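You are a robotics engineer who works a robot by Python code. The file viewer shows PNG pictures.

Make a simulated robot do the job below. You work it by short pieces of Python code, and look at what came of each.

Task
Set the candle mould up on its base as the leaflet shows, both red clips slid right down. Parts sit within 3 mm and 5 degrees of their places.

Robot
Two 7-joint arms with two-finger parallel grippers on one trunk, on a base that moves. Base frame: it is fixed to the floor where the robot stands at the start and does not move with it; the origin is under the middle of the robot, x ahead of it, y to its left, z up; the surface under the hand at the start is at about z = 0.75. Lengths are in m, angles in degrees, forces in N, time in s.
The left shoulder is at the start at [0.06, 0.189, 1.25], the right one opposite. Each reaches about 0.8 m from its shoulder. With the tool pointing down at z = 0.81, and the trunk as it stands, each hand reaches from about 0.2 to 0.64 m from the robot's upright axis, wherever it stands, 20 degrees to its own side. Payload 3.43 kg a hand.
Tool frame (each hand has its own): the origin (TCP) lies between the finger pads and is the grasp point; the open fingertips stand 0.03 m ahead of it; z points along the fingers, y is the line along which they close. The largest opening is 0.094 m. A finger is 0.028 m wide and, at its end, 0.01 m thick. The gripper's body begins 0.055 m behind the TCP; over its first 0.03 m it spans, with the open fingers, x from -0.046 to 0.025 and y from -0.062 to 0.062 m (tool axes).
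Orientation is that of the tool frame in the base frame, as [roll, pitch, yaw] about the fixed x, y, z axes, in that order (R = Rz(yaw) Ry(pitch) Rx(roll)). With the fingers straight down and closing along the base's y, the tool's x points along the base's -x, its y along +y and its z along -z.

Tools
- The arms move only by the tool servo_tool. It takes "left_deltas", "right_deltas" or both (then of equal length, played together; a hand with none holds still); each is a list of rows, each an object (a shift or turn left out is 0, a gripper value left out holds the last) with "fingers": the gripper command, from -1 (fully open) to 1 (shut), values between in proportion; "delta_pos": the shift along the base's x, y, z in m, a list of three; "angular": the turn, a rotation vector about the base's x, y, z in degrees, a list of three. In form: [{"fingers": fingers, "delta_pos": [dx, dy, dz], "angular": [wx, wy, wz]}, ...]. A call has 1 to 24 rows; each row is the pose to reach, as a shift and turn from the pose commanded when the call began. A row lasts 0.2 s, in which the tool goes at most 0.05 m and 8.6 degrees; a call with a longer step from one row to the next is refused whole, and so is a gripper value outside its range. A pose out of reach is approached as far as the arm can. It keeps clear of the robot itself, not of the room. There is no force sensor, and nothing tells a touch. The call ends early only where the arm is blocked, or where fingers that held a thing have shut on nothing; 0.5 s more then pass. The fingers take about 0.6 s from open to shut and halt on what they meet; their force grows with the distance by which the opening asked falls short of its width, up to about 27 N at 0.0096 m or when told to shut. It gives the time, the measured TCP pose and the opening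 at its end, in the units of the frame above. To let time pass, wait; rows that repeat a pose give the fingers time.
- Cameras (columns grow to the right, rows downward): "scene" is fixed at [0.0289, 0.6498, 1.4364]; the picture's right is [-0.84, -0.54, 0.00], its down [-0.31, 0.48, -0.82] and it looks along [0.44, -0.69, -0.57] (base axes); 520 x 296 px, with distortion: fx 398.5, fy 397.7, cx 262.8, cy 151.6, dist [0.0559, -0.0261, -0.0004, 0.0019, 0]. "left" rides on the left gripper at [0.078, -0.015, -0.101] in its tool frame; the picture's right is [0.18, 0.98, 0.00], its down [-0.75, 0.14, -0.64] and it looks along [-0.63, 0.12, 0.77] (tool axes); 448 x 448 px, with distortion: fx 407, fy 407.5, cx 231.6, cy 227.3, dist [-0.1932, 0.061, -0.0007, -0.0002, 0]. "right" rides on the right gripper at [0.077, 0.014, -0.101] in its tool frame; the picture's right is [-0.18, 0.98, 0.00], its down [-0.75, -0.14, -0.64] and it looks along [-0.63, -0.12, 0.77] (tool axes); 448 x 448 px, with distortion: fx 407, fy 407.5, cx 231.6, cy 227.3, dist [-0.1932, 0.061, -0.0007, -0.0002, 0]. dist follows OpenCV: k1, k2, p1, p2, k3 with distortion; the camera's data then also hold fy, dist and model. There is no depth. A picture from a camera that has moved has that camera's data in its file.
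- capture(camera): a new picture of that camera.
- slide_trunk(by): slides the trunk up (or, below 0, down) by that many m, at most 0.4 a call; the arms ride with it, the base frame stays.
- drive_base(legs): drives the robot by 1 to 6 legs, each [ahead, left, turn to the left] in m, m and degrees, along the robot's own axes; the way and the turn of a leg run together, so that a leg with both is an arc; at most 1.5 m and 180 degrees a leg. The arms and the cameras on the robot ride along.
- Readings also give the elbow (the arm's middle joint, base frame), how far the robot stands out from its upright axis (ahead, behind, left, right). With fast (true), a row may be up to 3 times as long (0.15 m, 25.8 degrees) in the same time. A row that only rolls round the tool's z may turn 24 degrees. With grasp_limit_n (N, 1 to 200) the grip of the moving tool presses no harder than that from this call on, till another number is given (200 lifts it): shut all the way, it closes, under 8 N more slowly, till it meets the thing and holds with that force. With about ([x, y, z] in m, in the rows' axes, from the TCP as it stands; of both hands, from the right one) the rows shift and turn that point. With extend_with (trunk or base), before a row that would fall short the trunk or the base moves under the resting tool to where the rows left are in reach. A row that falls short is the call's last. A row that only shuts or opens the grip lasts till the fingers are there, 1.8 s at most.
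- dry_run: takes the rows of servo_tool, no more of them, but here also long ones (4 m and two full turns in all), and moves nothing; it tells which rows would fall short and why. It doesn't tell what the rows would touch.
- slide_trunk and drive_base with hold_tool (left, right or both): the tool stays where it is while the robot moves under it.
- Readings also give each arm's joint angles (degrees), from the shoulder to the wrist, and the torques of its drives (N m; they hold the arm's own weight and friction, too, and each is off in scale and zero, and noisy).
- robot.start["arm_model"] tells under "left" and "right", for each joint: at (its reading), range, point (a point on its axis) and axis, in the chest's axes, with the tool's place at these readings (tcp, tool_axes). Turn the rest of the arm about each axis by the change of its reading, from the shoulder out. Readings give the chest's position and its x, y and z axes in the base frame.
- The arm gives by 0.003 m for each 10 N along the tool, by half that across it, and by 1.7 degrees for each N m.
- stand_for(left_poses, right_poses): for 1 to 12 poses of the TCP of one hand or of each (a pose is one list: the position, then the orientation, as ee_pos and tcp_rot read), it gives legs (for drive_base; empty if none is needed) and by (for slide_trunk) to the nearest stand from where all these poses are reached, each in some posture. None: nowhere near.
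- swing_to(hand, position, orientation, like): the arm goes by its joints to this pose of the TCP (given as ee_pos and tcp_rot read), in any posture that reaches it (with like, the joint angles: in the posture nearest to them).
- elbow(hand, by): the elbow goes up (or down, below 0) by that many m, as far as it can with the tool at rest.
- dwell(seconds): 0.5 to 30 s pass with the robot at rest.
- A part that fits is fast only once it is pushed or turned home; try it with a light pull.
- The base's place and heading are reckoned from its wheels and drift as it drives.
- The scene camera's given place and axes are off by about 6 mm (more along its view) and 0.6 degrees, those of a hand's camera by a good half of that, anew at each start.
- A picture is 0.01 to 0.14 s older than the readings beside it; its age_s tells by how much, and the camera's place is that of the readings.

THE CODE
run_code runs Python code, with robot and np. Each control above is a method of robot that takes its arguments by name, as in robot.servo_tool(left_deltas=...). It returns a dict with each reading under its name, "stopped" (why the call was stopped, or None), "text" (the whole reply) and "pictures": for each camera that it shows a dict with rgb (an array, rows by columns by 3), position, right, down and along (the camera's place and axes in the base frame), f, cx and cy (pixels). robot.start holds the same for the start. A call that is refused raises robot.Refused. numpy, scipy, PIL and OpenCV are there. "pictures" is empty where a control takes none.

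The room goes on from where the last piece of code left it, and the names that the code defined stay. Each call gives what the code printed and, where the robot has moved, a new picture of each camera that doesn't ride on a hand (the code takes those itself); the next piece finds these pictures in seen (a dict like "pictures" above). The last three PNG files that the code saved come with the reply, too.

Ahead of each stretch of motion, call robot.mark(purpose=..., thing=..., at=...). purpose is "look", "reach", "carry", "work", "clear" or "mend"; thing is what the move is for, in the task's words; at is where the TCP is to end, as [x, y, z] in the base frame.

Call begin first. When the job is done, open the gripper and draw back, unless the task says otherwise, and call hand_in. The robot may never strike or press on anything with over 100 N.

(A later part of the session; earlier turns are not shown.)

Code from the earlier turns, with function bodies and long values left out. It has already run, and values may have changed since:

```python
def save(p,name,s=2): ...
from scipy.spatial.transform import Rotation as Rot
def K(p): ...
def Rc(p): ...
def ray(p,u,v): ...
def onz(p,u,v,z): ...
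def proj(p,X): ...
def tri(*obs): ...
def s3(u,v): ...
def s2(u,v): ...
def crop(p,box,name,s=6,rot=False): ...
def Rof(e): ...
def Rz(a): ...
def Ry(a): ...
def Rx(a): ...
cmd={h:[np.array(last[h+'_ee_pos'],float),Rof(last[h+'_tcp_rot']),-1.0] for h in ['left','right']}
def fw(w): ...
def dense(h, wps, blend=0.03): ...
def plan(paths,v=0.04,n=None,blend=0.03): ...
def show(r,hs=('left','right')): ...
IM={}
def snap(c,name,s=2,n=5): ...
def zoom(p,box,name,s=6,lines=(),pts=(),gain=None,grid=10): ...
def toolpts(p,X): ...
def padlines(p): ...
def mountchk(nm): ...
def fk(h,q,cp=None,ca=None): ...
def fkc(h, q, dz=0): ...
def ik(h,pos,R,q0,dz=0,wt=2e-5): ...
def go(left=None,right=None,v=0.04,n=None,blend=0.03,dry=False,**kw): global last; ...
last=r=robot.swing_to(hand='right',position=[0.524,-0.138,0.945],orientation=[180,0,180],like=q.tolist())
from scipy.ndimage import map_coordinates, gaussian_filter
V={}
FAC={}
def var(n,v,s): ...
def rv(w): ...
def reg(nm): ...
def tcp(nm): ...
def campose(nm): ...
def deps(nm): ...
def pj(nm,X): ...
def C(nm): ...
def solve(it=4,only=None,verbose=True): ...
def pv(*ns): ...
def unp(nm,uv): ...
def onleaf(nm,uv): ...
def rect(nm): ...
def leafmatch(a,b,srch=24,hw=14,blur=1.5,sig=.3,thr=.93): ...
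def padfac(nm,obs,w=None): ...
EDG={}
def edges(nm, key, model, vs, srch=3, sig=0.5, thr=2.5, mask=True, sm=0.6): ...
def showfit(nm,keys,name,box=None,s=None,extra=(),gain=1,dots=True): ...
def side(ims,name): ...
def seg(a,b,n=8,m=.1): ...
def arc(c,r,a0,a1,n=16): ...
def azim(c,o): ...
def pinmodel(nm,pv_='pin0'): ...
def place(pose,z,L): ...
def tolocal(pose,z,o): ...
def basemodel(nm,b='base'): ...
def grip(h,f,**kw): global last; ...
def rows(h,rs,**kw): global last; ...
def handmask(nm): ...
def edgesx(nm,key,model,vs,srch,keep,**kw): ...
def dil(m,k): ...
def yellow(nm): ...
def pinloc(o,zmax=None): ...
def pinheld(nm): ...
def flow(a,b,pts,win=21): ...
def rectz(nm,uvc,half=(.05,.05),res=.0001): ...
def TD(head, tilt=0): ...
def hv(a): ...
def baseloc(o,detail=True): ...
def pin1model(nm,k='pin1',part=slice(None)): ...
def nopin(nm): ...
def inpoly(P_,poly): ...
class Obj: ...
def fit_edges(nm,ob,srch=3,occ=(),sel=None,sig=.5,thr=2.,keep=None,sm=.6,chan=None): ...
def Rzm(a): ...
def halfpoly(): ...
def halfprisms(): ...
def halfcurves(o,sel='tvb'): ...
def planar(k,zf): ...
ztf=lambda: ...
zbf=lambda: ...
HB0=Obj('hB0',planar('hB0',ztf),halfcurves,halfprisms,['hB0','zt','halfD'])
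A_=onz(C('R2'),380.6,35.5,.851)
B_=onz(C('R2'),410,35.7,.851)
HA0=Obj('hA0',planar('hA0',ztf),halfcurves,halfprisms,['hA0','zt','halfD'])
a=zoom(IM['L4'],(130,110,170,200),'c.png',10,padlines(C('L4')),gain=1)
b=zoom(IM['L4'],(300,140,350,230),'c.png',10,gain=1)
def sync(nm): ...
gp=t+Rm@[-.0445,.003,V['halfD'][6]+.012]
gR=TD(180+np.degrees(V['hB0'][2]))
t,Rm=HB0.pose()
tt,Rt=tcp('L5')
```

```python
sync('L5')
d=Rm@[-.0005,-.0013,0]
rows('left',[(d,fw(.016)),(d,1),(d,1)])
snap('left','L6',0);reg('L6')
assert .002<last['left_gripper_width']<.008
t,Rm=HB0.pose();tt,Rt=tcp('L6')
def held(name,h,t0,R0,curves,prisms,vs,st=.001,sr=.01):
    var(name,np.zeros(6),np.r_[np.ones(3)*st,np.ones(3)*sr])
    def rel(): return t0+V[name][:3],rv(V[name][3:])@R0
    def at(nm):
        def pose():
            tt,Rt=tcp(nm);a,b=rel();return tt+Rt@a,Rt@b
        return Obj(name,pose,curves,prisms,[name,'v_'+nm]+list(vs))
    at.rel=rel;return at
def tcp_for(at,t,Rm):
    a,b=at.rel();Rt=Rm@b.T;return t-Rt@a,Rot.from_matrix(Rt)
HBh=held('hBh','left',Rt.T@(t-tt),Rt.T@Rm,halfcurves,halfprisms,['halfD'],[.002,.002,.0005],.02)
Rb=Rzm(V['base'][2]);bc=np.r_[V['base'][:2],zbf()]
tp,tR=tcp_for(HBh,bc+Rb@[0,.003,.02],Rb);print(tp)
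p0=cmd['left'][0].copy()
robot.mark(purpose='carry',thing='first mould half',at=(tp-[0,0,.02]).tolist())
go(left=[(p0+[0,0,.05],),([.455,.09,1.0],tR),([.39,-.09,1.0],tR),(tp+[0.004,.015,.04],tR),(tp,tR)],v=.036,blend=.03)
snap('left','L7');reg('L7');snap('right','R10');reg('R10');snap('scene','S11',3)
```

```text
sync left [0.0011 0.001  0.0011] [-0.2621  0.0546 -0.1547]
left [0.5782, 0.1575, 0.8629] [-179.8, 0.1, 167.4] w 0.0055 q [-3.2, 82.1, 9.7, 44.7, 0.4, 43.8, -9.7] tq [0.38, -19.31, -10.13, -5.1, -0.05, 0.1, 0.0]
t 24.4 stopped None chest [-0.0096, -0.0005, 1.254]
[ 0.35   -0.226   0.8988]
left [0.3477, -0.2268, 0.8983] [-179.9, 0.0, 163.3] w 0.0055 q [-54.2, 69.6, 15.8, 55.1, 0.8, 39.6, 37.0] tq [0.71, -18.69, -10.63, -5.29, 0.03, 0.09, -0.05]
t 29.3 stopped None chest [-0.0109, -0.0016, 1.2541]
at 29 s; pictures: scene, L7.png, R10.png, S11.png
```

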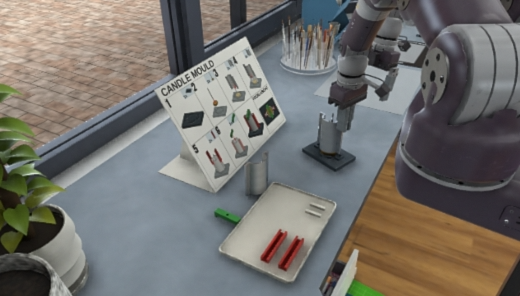

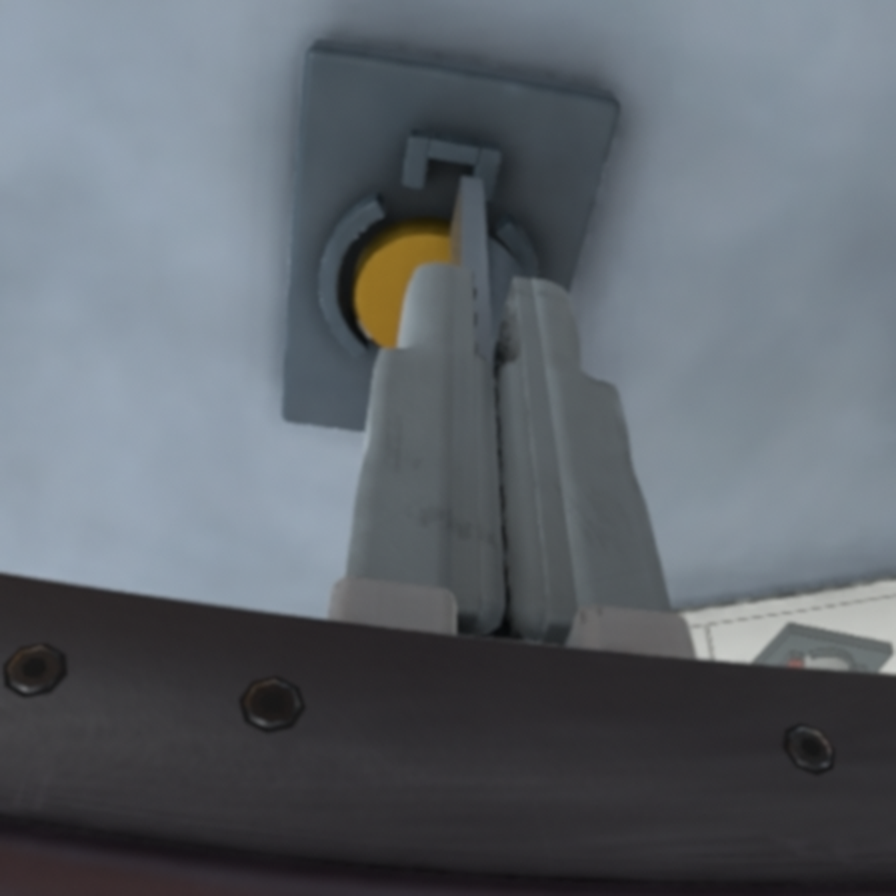

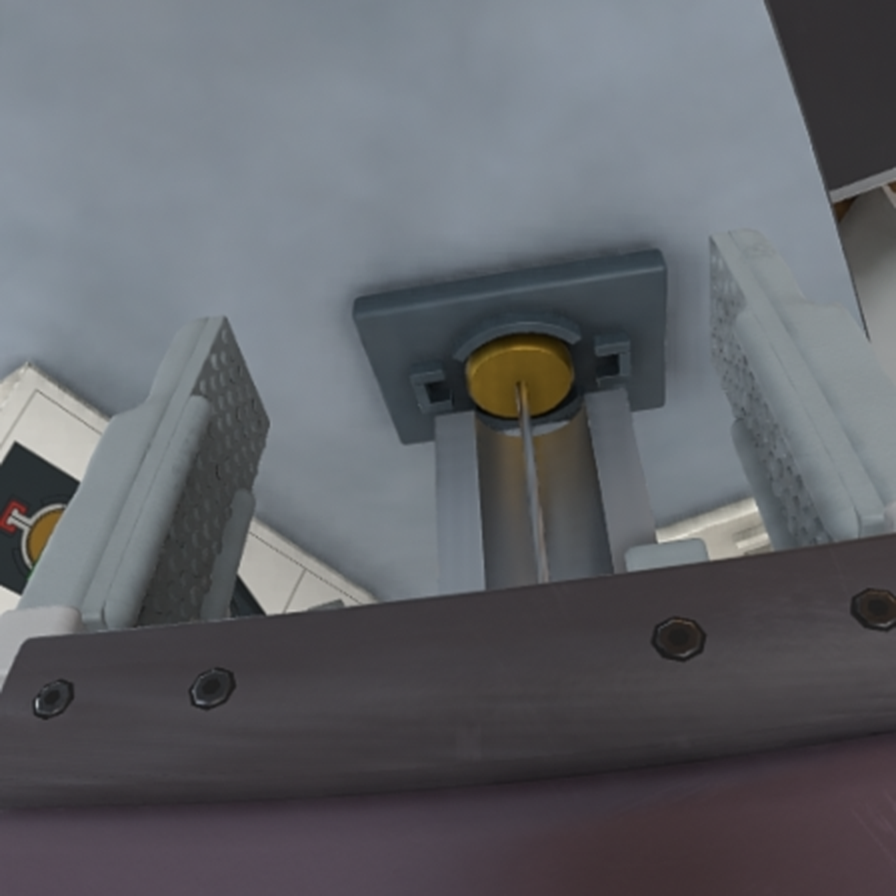

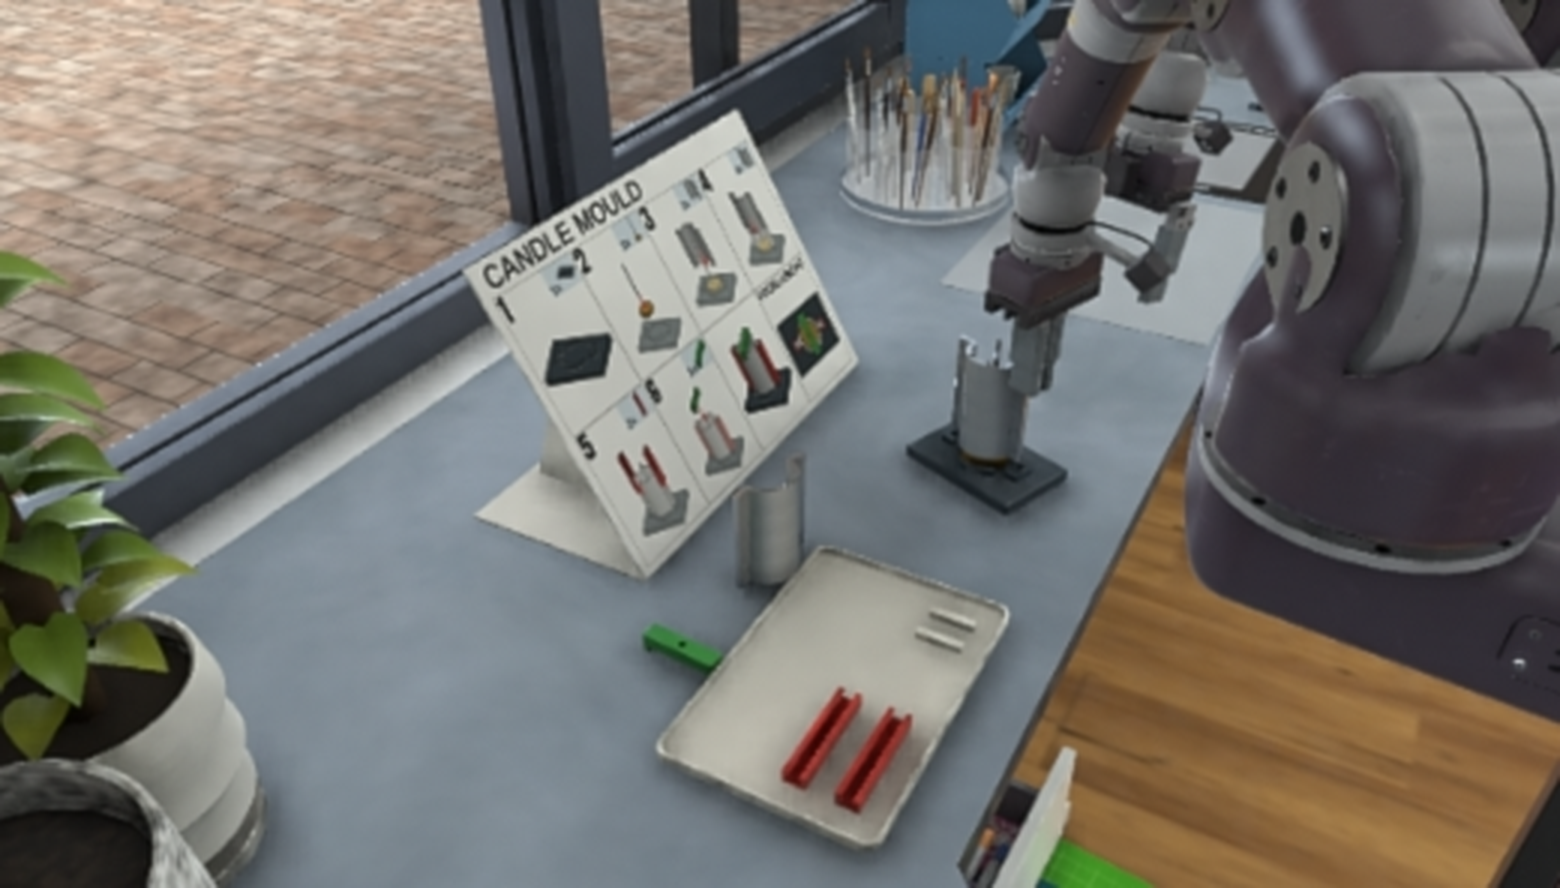

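```python
def rectpoly(x0,x1,y0,y1): return np.array([[x0,y0],[x1,y0],[x1,y1],[x0,y1]])
def baseprisms():
    L,W,T,Hh,ri,ro,pi_,po,x0,x1,x2=V['baseD'];z=T+Hh-.0002;out=[]
    for s in(-1,1):
        out+=[(np.vstack([arc([0,0,0],ri,s*90-54,s*90+54,12),arc([0,0,0],ro,s*90+54,s*90-54,12)])[:,:2],0,z),(np.array([[s*x0,po],[s*x2,po],[s*x2,-po],[s*x0,-po],[s*x0,-pi_],[s*x1,-pi_],[s*x1,pi_],[s*x0,pi_]]),0,z)]
    return out
def mkbase(k): return Obj(k,planar(k,ztf),lambda o,sel=True:baseloc(o,sel),baseprisms,[k,'baseD','zt','baseC'])
BASE=mkbase('base')
def pinprisms(): return [(arc([0,0,0],V['pinD'][0],0,350,36)[:,:2],0,V['pinD'][1]),(arc([0,0,0],.0022,0,330,12)[:,:2],0,V['pinD'][3])]
def mkpin(k): return Obj(k,lambda:(np.r_[V[k],zbf()],np.eye(3)),lambda o,sel=slice(None):pinloc(o)[sel],pinprisms,[k,'zt','baseT','pinD','pinR'])
PIN=mkpin('pin1')
def relpose(ob,ref):
    t,Rm=ob.pose();t0,R0_=ref.pose();t0=t0+[0,0,V['baseT'][0]]*np.array(ref.name.startswith('base'));return R0_.T@(t-t0)*1e3,Rot.from_matrix(R0_.T@Rm).as_euler('xyz',degrees=True)
hb=HBh('L7');occ=[BASE,PIN,hb]
for sr in(4,2,1.5):
    for nm in('L7','R10'):
        fit_edges(nm,BASE,sr,occ,thr=1.2);fit_edges(nm,hb,sr,occ);fit_edges(nm,PIN,sr,occ,sel=slice(0,3))
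    fit_edges('S11',hb,1.5,occ,sel='v',sig=.8);fit_edges('S11',BASE,1.5,occ,sel=False)
    solve(3)
pv('hBh','v_L7','v_R10','m_left','base','pin1','zt','baseT');print(relpose(hb,BASE),relpose(PIN,BASE))
showfit('L7',['base','hBh'],'a.png');showfit('R10',['base','hBh'],'b.png');showfit('S11',['base','hBh'],'c.png')
```

```text
rms 0.5674191499483723 n 2215 params 172
rms 0.5395324174974563 n 2212 params 172
rms 0.5332706955611609 n 2210 params 172
hBh [-0.0002 -0.      0.0005  0.0076 -0.0005 -0.0036] +- [0.0003 0.0002 0.0004 0.0042 0.0029 0.0044]
v_L7 [ 0.5821  0.3779 -0.0196  0.0082 -0.011  -0.0163] +- [0.2969 0.2737 0.3425 0.073  0.0745 0.072 ]
v_R10 [ 0.0376  0.2893 -0.0867 -0.0074 -0.0137  0.005 ] +- [0.332  0.3605 0.3489 0.0674 0.0647 0.0665]
m_left [ 0.2882 -3.2185  4.0102 -0.2185 -0.2695  0.1624] +- [0.437  0.2361 0.6034 0.1008 0.1232 0.0922]
base [ 0.39   -0.2443 -0.2848] +- [0.0003 0.0002 0.0012]
pin1 [ 0.3907 -0.2446] +- [0.0003 0.0002]
zt [0.7513] +- [0.0005]
baseT [0.0156] +- [0.0003]
(array([-1.6196,  2.2718, 18.43  ]), array([-0.2734,  0.0777,  0.0026])) (array([ 0.7954, -0.1368,  0.    ]), array([ 0.    ,  0.    , 16.3188]))
at 29 s; pictures: a.png, b.png, c.png
```

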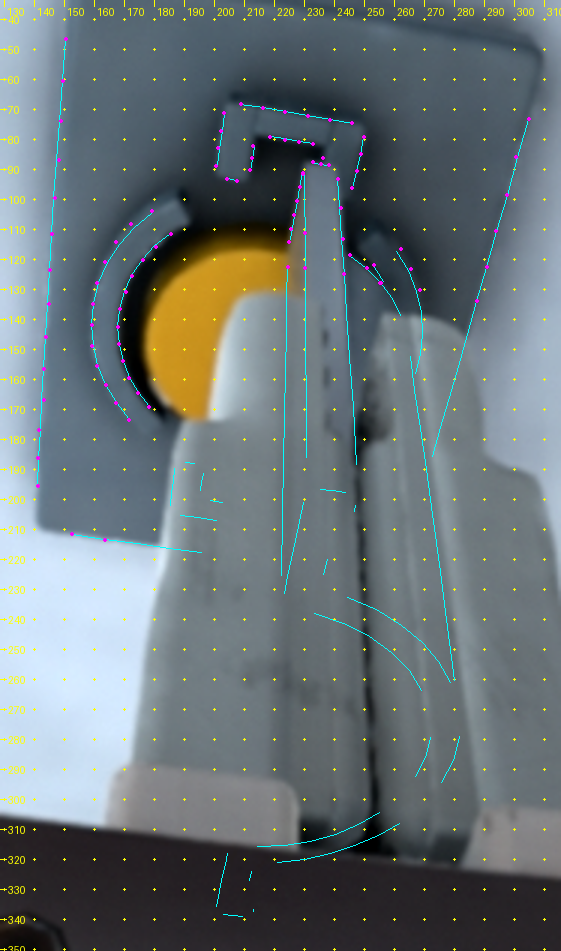

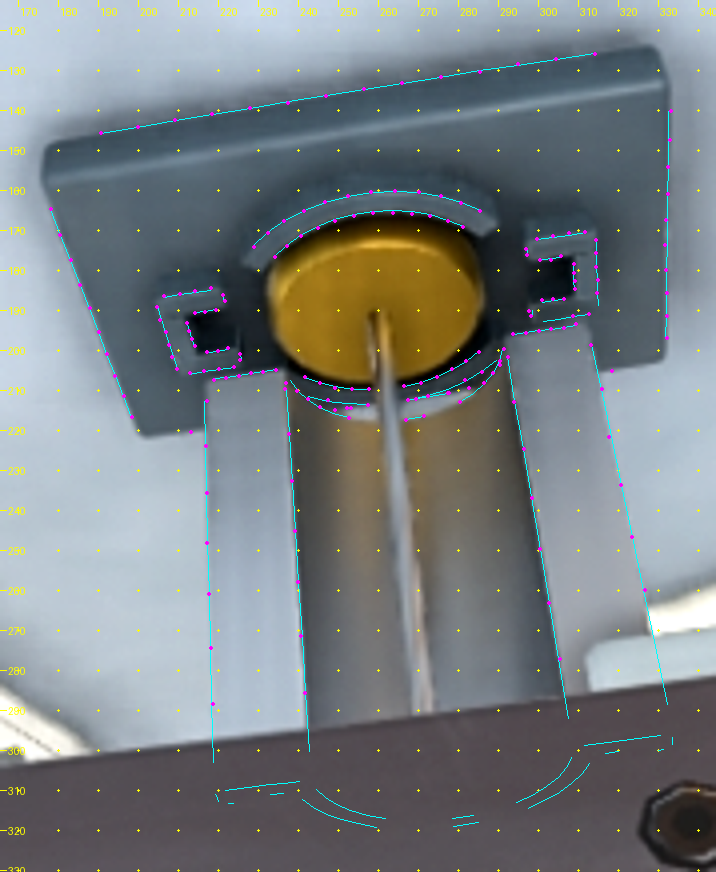

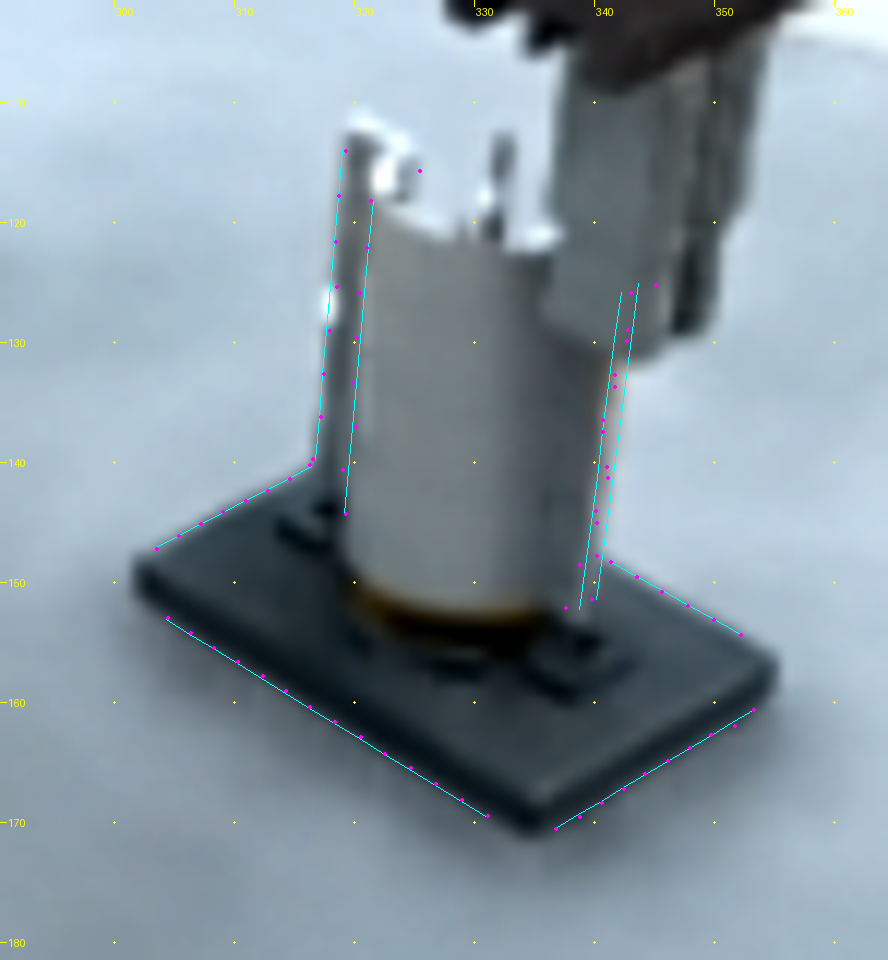

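```python
sync('L7')
def inbase(v,k=None):
    k=k or BASE.name;return np.r_[V[k][:2],zbf()]+Rzm(V[k][2])@np.array(v,float)
Rb=Rzm(V['base'][2])
tp,tR=tcp_for(HBh,inbase([.0002,0,.010]),Rb)
go(left=[(tp,tR)],n=3)
snap('left','L8',0);reg('L8');snap('right','R11',0);reg('R11')
hb=HBh('L8');occ=[BASE,PIN,hb]
for sr in(3,1.5):
    for nm in('L8','R11'):
        fit_edges(nm,BASE,sr,occ,thr=1.2);fit_edges(nm,hb,sr,occ)
    solve(3)
print(relpose(hb,BASE));pv('hBh','v_L8')
side([showfit('L8',['base','hBh'],'a.png',box=(160,50,280,170),s=6),showfit('R11',['base','hBh'],'b.png',box=(195,150,325,270),s=6)],'a.png')
```

```text
sync left [-0.002  -0.0005 -0.0003] [ 0.1826  0.0552 -0.1743]
left [0.35, -0.23, 0.8901] [-179.9, 0.0, 163.3] w 0.0055 q [-54.3, 72.1, 14.9, 52.8, 0.8, 40.4, 37.0] tq [-0.05, -18.92, -10.47, -5.43, -0.09, 0.09, 0.05]
t 30.3 stopped None chest [-0.0109, -0.0016, 1.2541]
rms 0.5461303914633802 n 2464 params 184
rms 0.5322949413584981 n 2461 params 184
(array([ 1.0323,  0.09  , 10.    ]), array([-0.3055,  0.1625,  0.1644]))
hBh [-0.0002  0.0001  0.0006  0.0072  0.0013 -0.0061] +- [0.0003 0.0002 0.0004 0.0032 0.0021 0.0032]
v_L8 [ 0.4417  0.5322  0.0291  0.0329  0.01   -0.0135] +- [0.2579 0.2519 0.2885 0.0725 0.071  0.0684]
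at 30 s; pictures: scene, b.png, a.png
```

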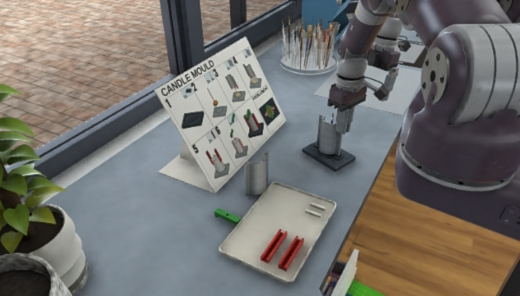

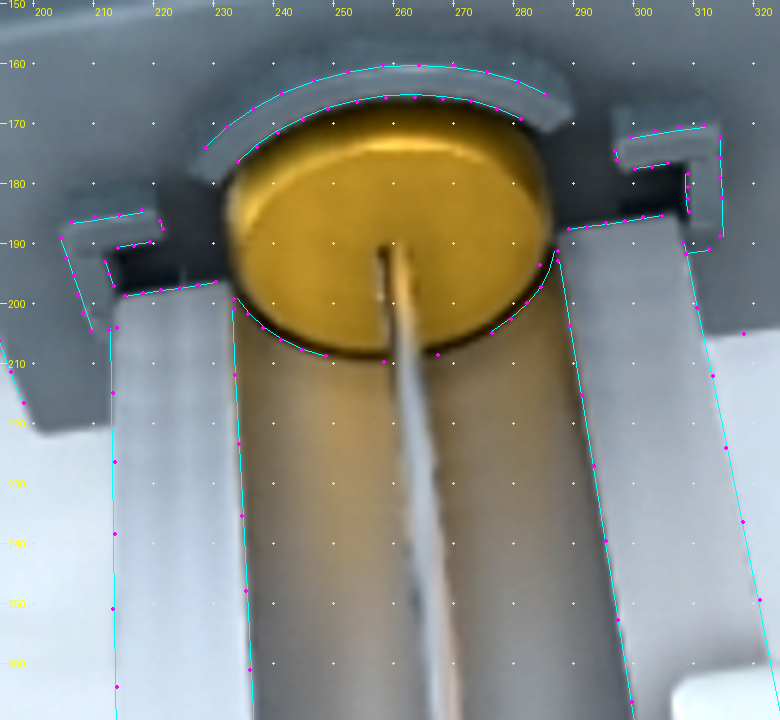

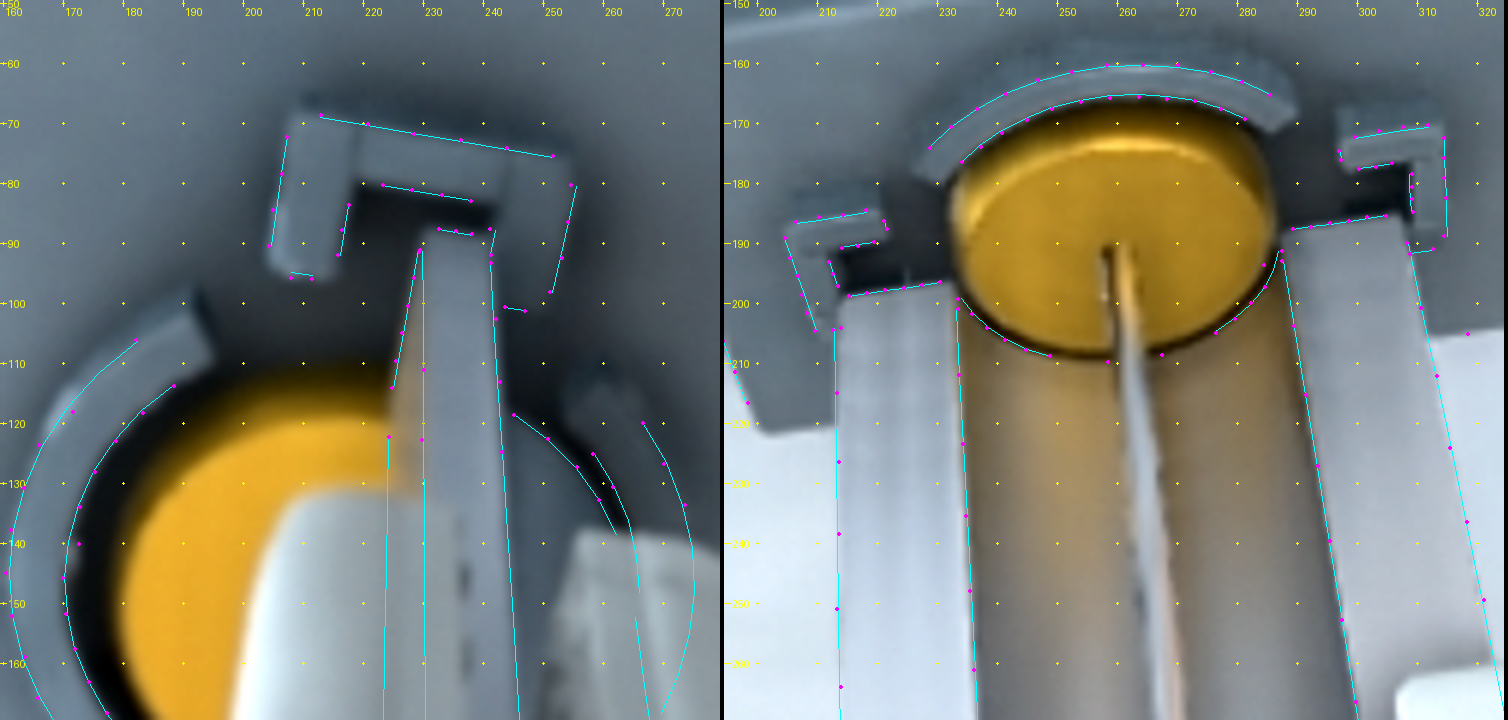

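```python
sync('L8')
d=Rb@[-.0009,-.0002,0];Z=np.array([0,0,1.])
rows('left',[(d-.001*Z,1),(d-.0025*Z,1),(d-.0055*Z,1),(d-.0085*Z,1),(d-.0105*Z+Rb@[0,.0004,0],1)])
snap('left','L9',0);reg('L9');snap('right','R12',0);reg('R12')
hb=HBh('L9');occ=[BASE,PIN,hb]
for sr in(3,1.5):
    for nm in('L9','R12'):
        fit_edges(nm,BASE,sr,occ,thr=1.2);fit_edges(nm,hb,sr,occ)
    solve(3)
print(relpose(hb,BASE),tcp('L9')[0]-cmd['left'][0]);pv('hBh','v_L9')
side([showfit('L9',['base','hBh'],'a.png',box=(160,50,280,170),s=6),showfit('R12',['base','hBh'],'a.png',box=(195,150,325,270),s=6)],'a.png')
```

```text
sync left [0.001  0.0002 0.0001] [-0.2989  0.147   0.0375]
left [0.3487, -0.2287, 0.8794] [179.7, 0.2, 163.3] w 0.0055 q [-54.5, 73.8, 14.8, 51.7, 0.1, 39.9, 37.7] tq [0.51, -19.06, -10.21, -5.13, -0.14, 0.11, -0.02]
t 31.7 stopped None chest [-0.0109, -0.0016, 1.2541]
rms 0.5461053307938267 n 2720 params 196
rms 0.5365119311767639 n 2712 params 196
(array([ 0.0899,  0.7279, -0.139 ]), array([-0.1947,  0.0511,  0.1673])) [-0.0002 -0.      0.    ]
hBh [-0.0001 -0.0001  0.0005  0.0108  0.0029 -0.0065] +- [0.0003 0.0002 0.0004 0.0026 0.0017 0.0027]
v_L9 [-0.1695  0.0665 -0.0137 -0.0379  0.0544  0.0081] +- [0.2311 0.2342 0.2656 0.0719 0.0696 0.0668]
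at 32 s; pictures: scene, a.png
```

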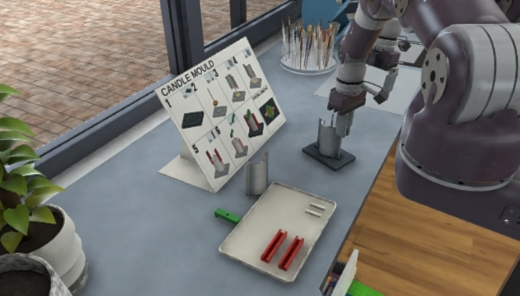

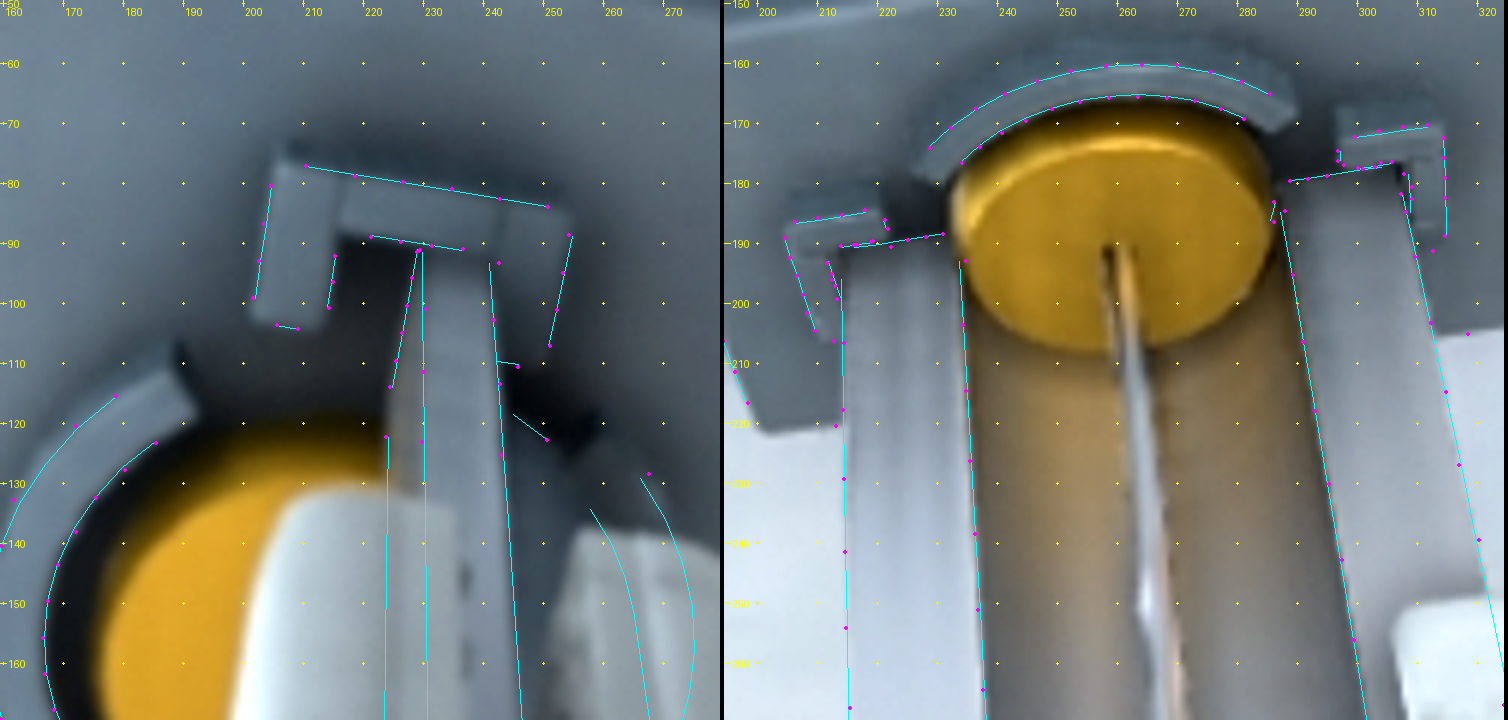

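```python
sync('L9');sync('R12')
robot.mark(purpose='clear',thing='first mould half',at=[.355,-.15,.98])
grip('left',fw(.022))
p0=cmd['left'][0].copy()
go(left=[(p0+[0,0,.05],),([.355,-.16,.98],TD(155),fw(.035))],v=.04,blend=.02)
snap('right','R13');reg('R13');snap('scene','S13',0)
var('hB1',[*inbase([0,.0007,0])[:2],V['base'][2]],[.002,.002,.03])
HB1=Obj('hB1',planar('hB1',zbf),halfcurves,halfprisms,['hB1','zt','baseT','halfD'])
t,Rm=HA0.pose();aA=np.degrees(V['hA0'][2]);gp=t+Rm@[0,.014,.111]
robot.mark(purpose='reach',thing='second mould half',at=gp.tolist())
pr=cmd['right'][0].copy()
go(left=[([.35,.2,1.04],TD(95),fw(.05))],right=[(pr+[.02,.04,.07],TD(240,5)),(gp+[0,0,.16],TD(aA+90))],v=.04,blend=.04)
last=r=robot.slide_trunk(by=-.1);show(r)
for h in cmd: cmd[h][0]=cmd[h][0]-[0,0,.1]
snap('right','R14');reg('R14');snap('left','L14');reg('L14');snap('scene','S14',0)
```

```text
sync left [-0.0002 -0.      0.    ] [ 0.2497 -0.286  -0.0295]
sync right [ 0.0003 -0.0012  0.0015] [0.2178 0.0011 0.1024]
left [0.3494, -0.2282, 0.8798] [179.9, -0.1, 163.3] w 0.0214 q [-54.2, 73.8, 14.8, 51.7, 0.8, 39.9, 37.0] tq [0.12, -19.17, -9.63, -4.71, -0.1, -0.02, 0.02]
t 32.2 stopped None chest [-0.0109, -0.0015, 1.2541]
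left [0.3548, -0.1606, 0.979] [-179.6, -0.1, 155.5] w 0.0333 q [-48.5, 47.5, 22.7, 74.7, 1.2, 35.4, 22.9] tq [0.24, -16.22, -9.64, -4.64, -0.12, 0.09, 0.02]
t 33.8 stopped None chest [-0.011, -0.0012, 1.2541]
left [0.3507, 0.1991, 1.0406] [-179.9, -0.2, 95.4] w 0.0495 q [1.7, 14.0, 36.7, 110.8, -0.6, 19.0, -85.8] tq [0.09, -9.66, -7.75, -3.4, -0.06, 0.09, -0.01]
right [0.4748, -0.0059, 1.0204] [-179.9, -0.1, 171.6] w 0.0918 q [-23.2, 45.1, 17.7, 79.4, 0.4, 38.4, 31.2] tq [0.14, -13.44, -11.29, -3.16, -0.02, 0.08, -0.02]
t 37.9 stopped None chest [-0.0089, -0.0002, 1.2604]
left [0.3497, 0.1981, 0.9404] [-179.9, -0.2, 95.4] w 0.0495 q [1.7, 13.2, 38.2, 110.2, -0.5, 18.9, -85.9] tq [0.45, -10.38, -8.02, -3.29, -0.02, 0.09, -0.04]
right [0.4745, -0.0057, 0.9197] [-179.9, -0.1, 171.6] w 0.0918 q [-23.3, 45.6, 16.8, 80.3, 0.4, 38.0, 31.3] tq [0.14, -13.73, -11.89, -3.32, -0.03, 0.16, -0.03]
t 40.1 stopped None chest [-0.0103, 0.0014, 1.161]
at 40 s; pictures: scene, R13.png, R14.png, L14.png
```

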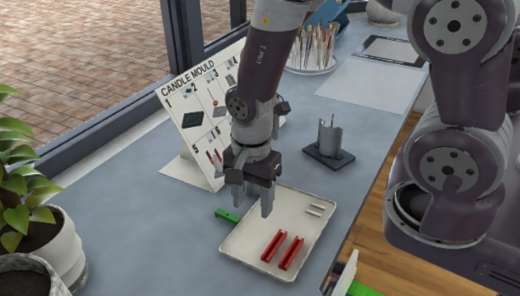

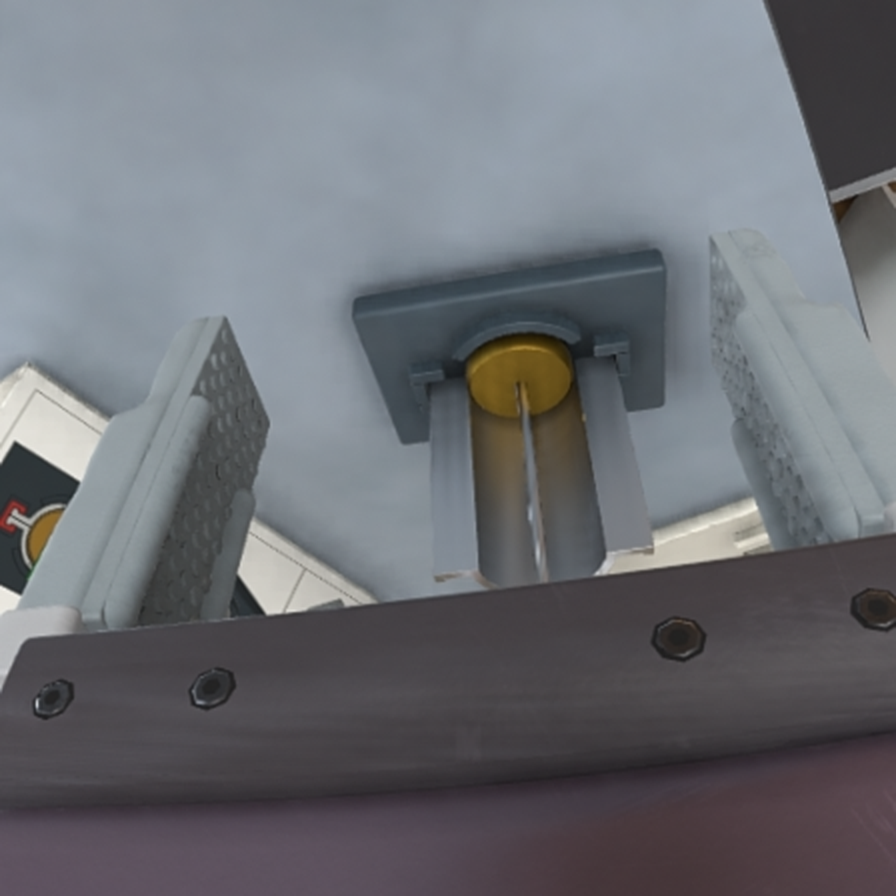

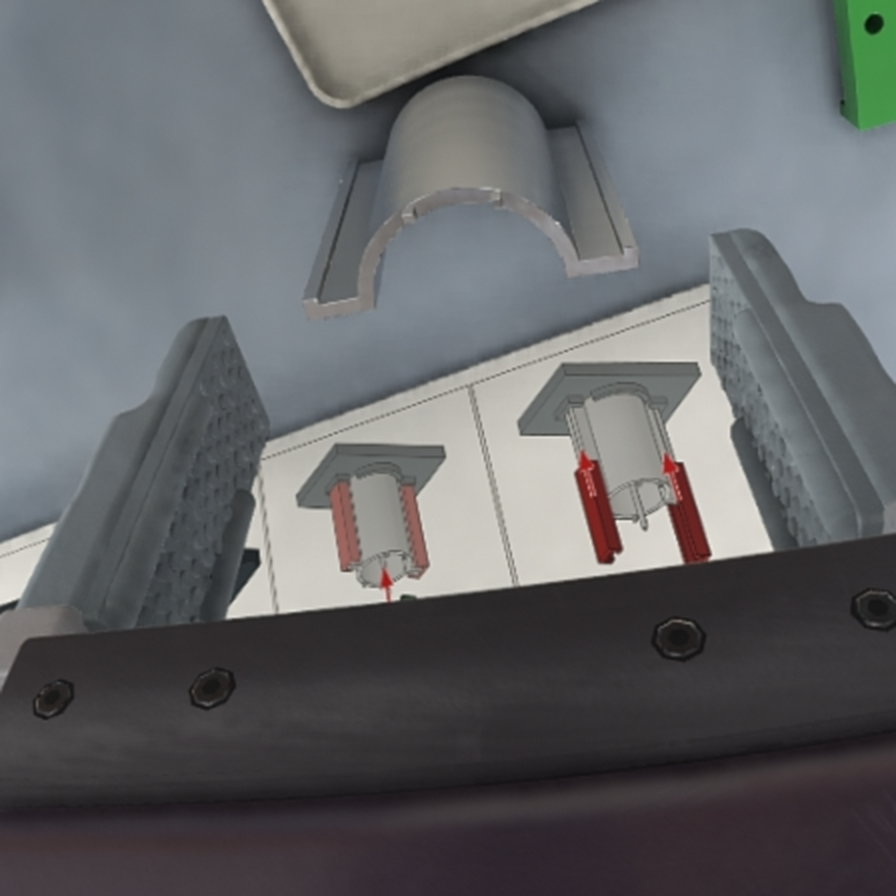

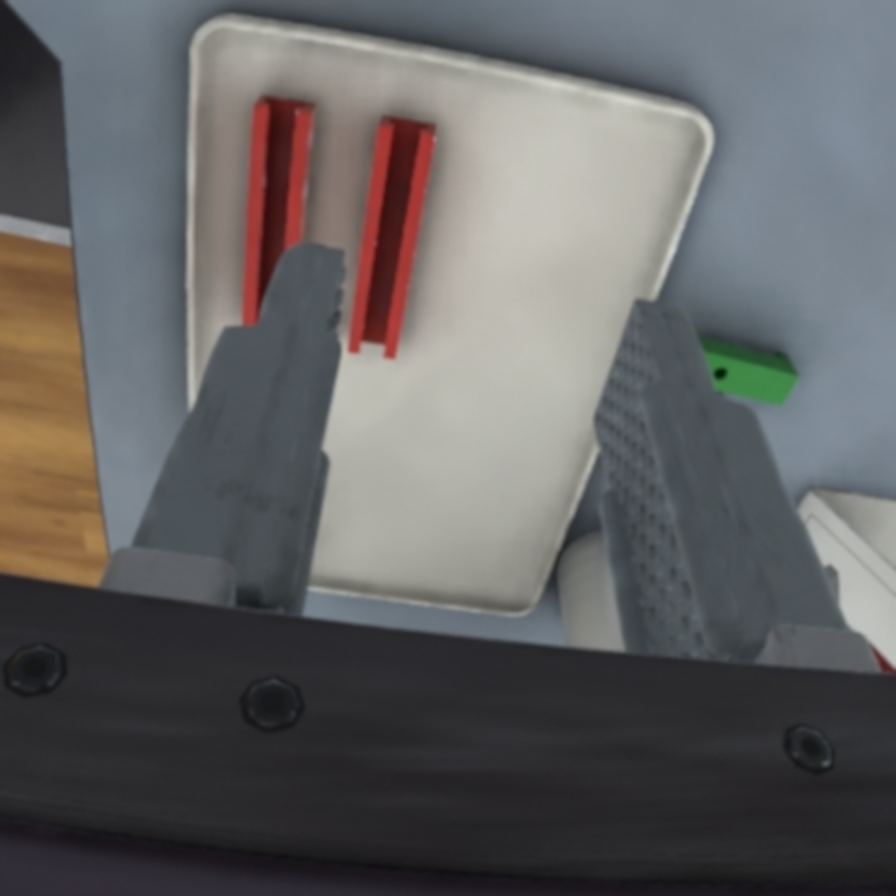

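```python
import time;t_=time.time()
var('pin2',V['pin1'],[.001,.001]);PIN=mkpin('pin2')
occ=[BASE,PIN,HB1]
leafmatch('R1','R14',srch=8);leafmatch('R2','R14',srch=8)
for sr in(3,1.5):
    fit_edges('R13',BASE,sr,occ,thr=1.2);fit_edges('R13',HB1,sr,occ,sel='tv');fit_edges('R13',PIN,sr,occ,sel=slice(0,3));fit_edges('R14',HA0,sr)
    solve(3)
print(relpose(HB1,BASE),relpose(PIN,BASE));pv('hA0','halfD','v_R14','m_right','zt','baseT');print(time.time()-t_)
showfit('R14',['hA0'],'a.png',s=7)
zoom(IM['R14'],(145,30,325,170),'b.png',8,gain=1,grid=0)
zoom(IM['L14'],(110,35,230,190),'c.png',8,gain=1.3)
```

```text
R1 R14 27
R2 R14 28
rms 0.5595002899464953 n 3106 params 213
rms 0.5545012224548495 n 3106 params 213
(array([0.0531, 0.2809, 0.    ]), array([0.    , 0.    , 0.2819])) (array([ 0.4653, -0.5064,  0.    ]), array([ 0.    ,  0.    , 16.2893]))
hA0 [ 0.4876 -0.0103  1.4238] +- [0.0003 0.0002 0.0019]
halfD [0.024  0.0278 0.0419 0.0042 0.006  0.004  0.0994] +- [0.     0.0001 0.0001 0.0001 0.0001 0.0005 0.0002]
v_R14 [ 0.5279  0.1745  1.0744  0.0026 -0.0877 -0.0402] +- [0.2389 0.2338 0.2278 0.0465 0.0487 0.0499]
m_right [ 5.5041 -0.6221 -5.9861  0.0585 -0.275  -0.0328] +- [0.3768 0.1525 0.5375 0.0734 0.0891 0.0643]
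zt [0.751] +- [0.0004]
baseT [0.0158] +- [0.0003]
4.3819098472595215
at 40 s; pictures: a.png, b.png, c.png
```

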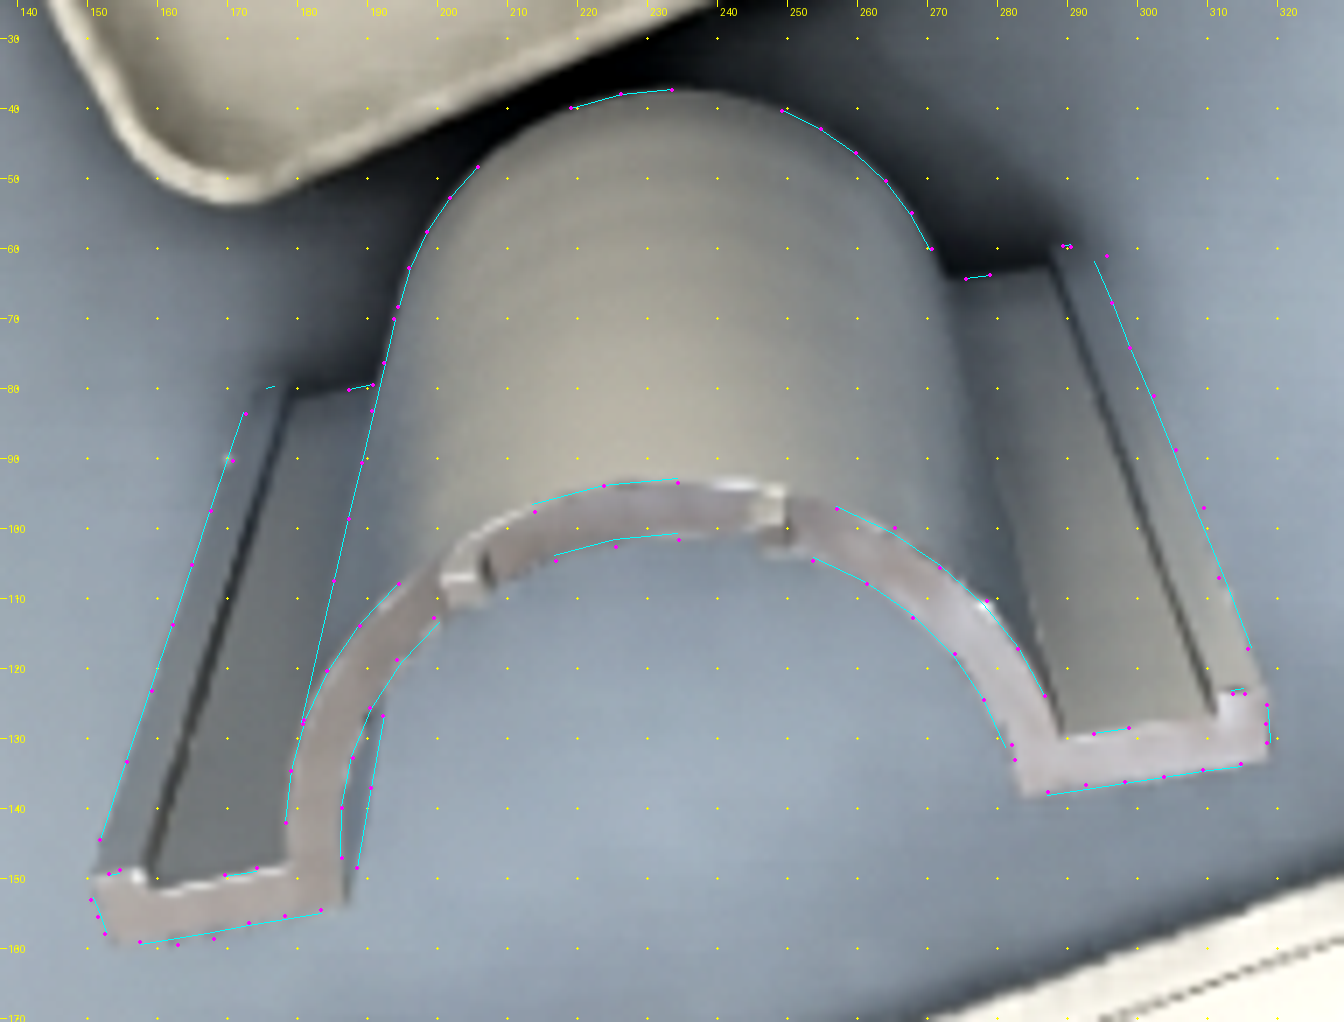

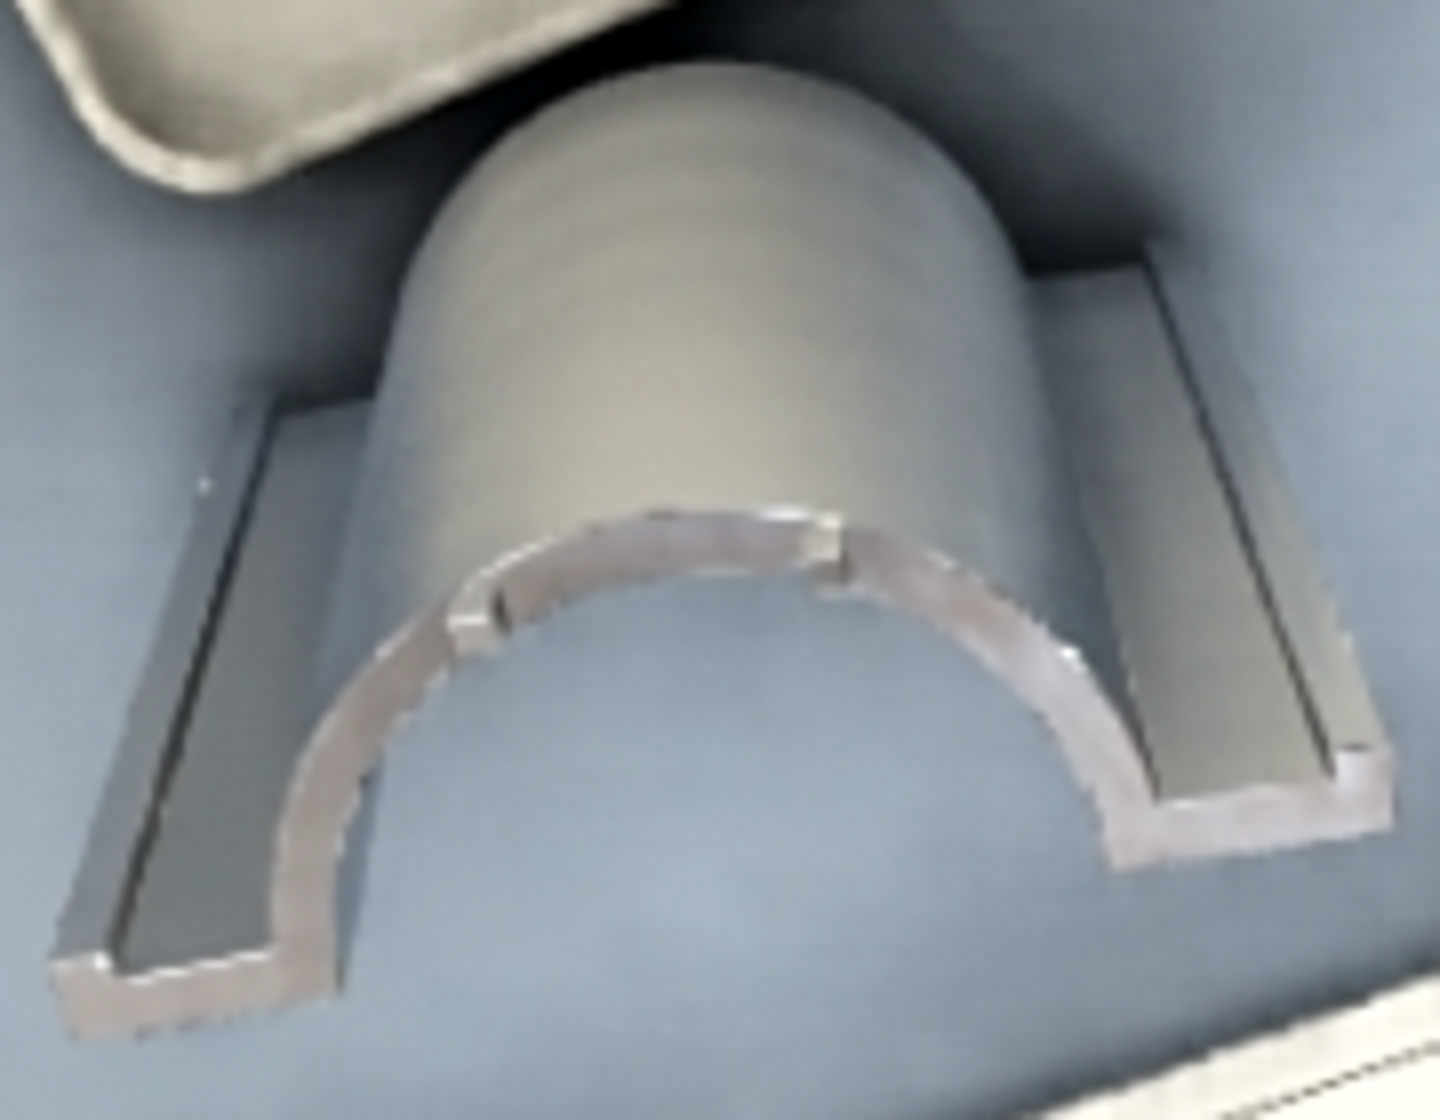

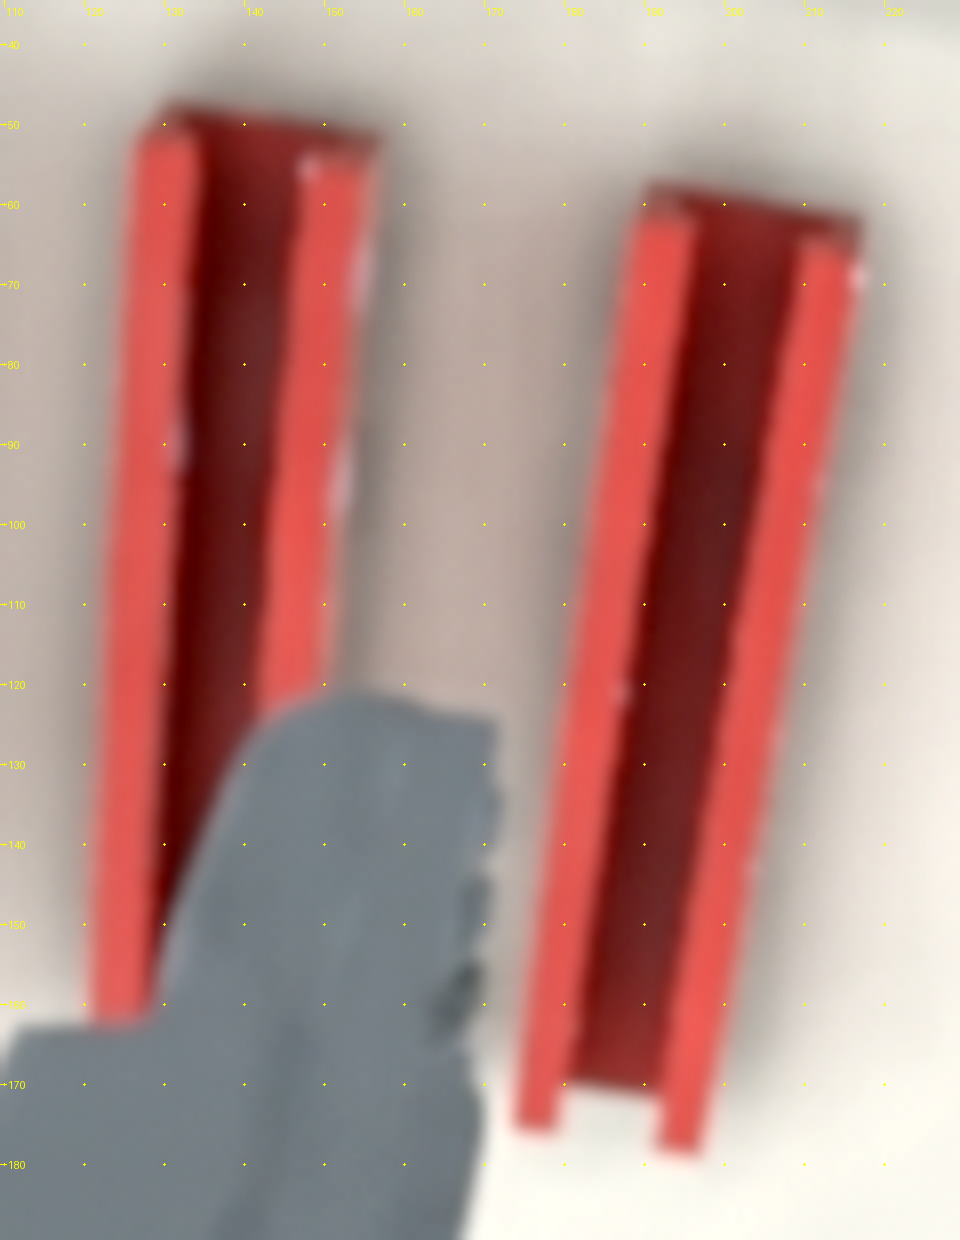

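```python
sync('R14')
t,Rm=HA0.pose();aA=np.degrees(V['hA0'][2]);gp=t+Rm@[0,.0142,V['halfD'][6]+.012]
robot.mark(purpose='reach',thing='second mould half',at=gp.tolist())
go(right=[(gp+[0,0,.035],TD(aA+90),-1),(gp,)],v=.02,blend=.01)
snap('right','R15');reg('R15')
for sr in(3,1.5): fit_edges('R15',HA0,sr);solve(3)
showfit('R15',['hA0'],'a.png',box=(90,50,380,280),s=4)
t,Rm=HA0.pose();tt,Rt=tcp('R15');print(Rm.T@(tt+Rt@[0,0,.02]-t),Rot.from_matrix(Rm.T@Rt).as_euler('xyz',degrees=True));pv('m_right','v_R15','hA0','pad')
```

```text
sync right [ 0.0004  0.0029 -0.0001] [-0.0522  0.0453  0.0276]
right [0.474, -0.0077, 0.8619] [-179.9, -0.2, 171.6] w 0.0918 q [-23.0, 52.9, 18.7, 76.5, 0.5, 32.5, 31.0] tq [0.1, -14.15, -10.62, -2.6, -0.01, 0.04, -0.02]
t 41.4 stopped None chest [-0.0099, 0.0015, 1.1611]
rms 0.5601371102746356 n 3204 params 219
rms 0.5583512050785704 n 3204 params 219
[0.0004 0.0136 0.0912] [-179.8614   -0.1768   89.9355]
m_right [ 5.6868 -0.5714 -6.1025  0.0631 -0.3144 -0.0297] +- [0.3614 0.1479 0.5285 0.0722 0.0871 0.0636]
v_R15 [-0.4647 -0.1081  0.2812 -0.0356 -0.0218 -0.0337] +- [0.2193 0.1995 0.249  0.0497 0.0559 0.0698]
hA0 [ 0.4876 -0.0103  1.4246] +- [0.0003 0.0002 0.0016]
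pad [ 0.0135  0.0297  0.0008 -0.0001] +- [0.0001 0.0004 0.0001 0.0002]
at 41 s; pictures: scene, R15.png, a.png
```

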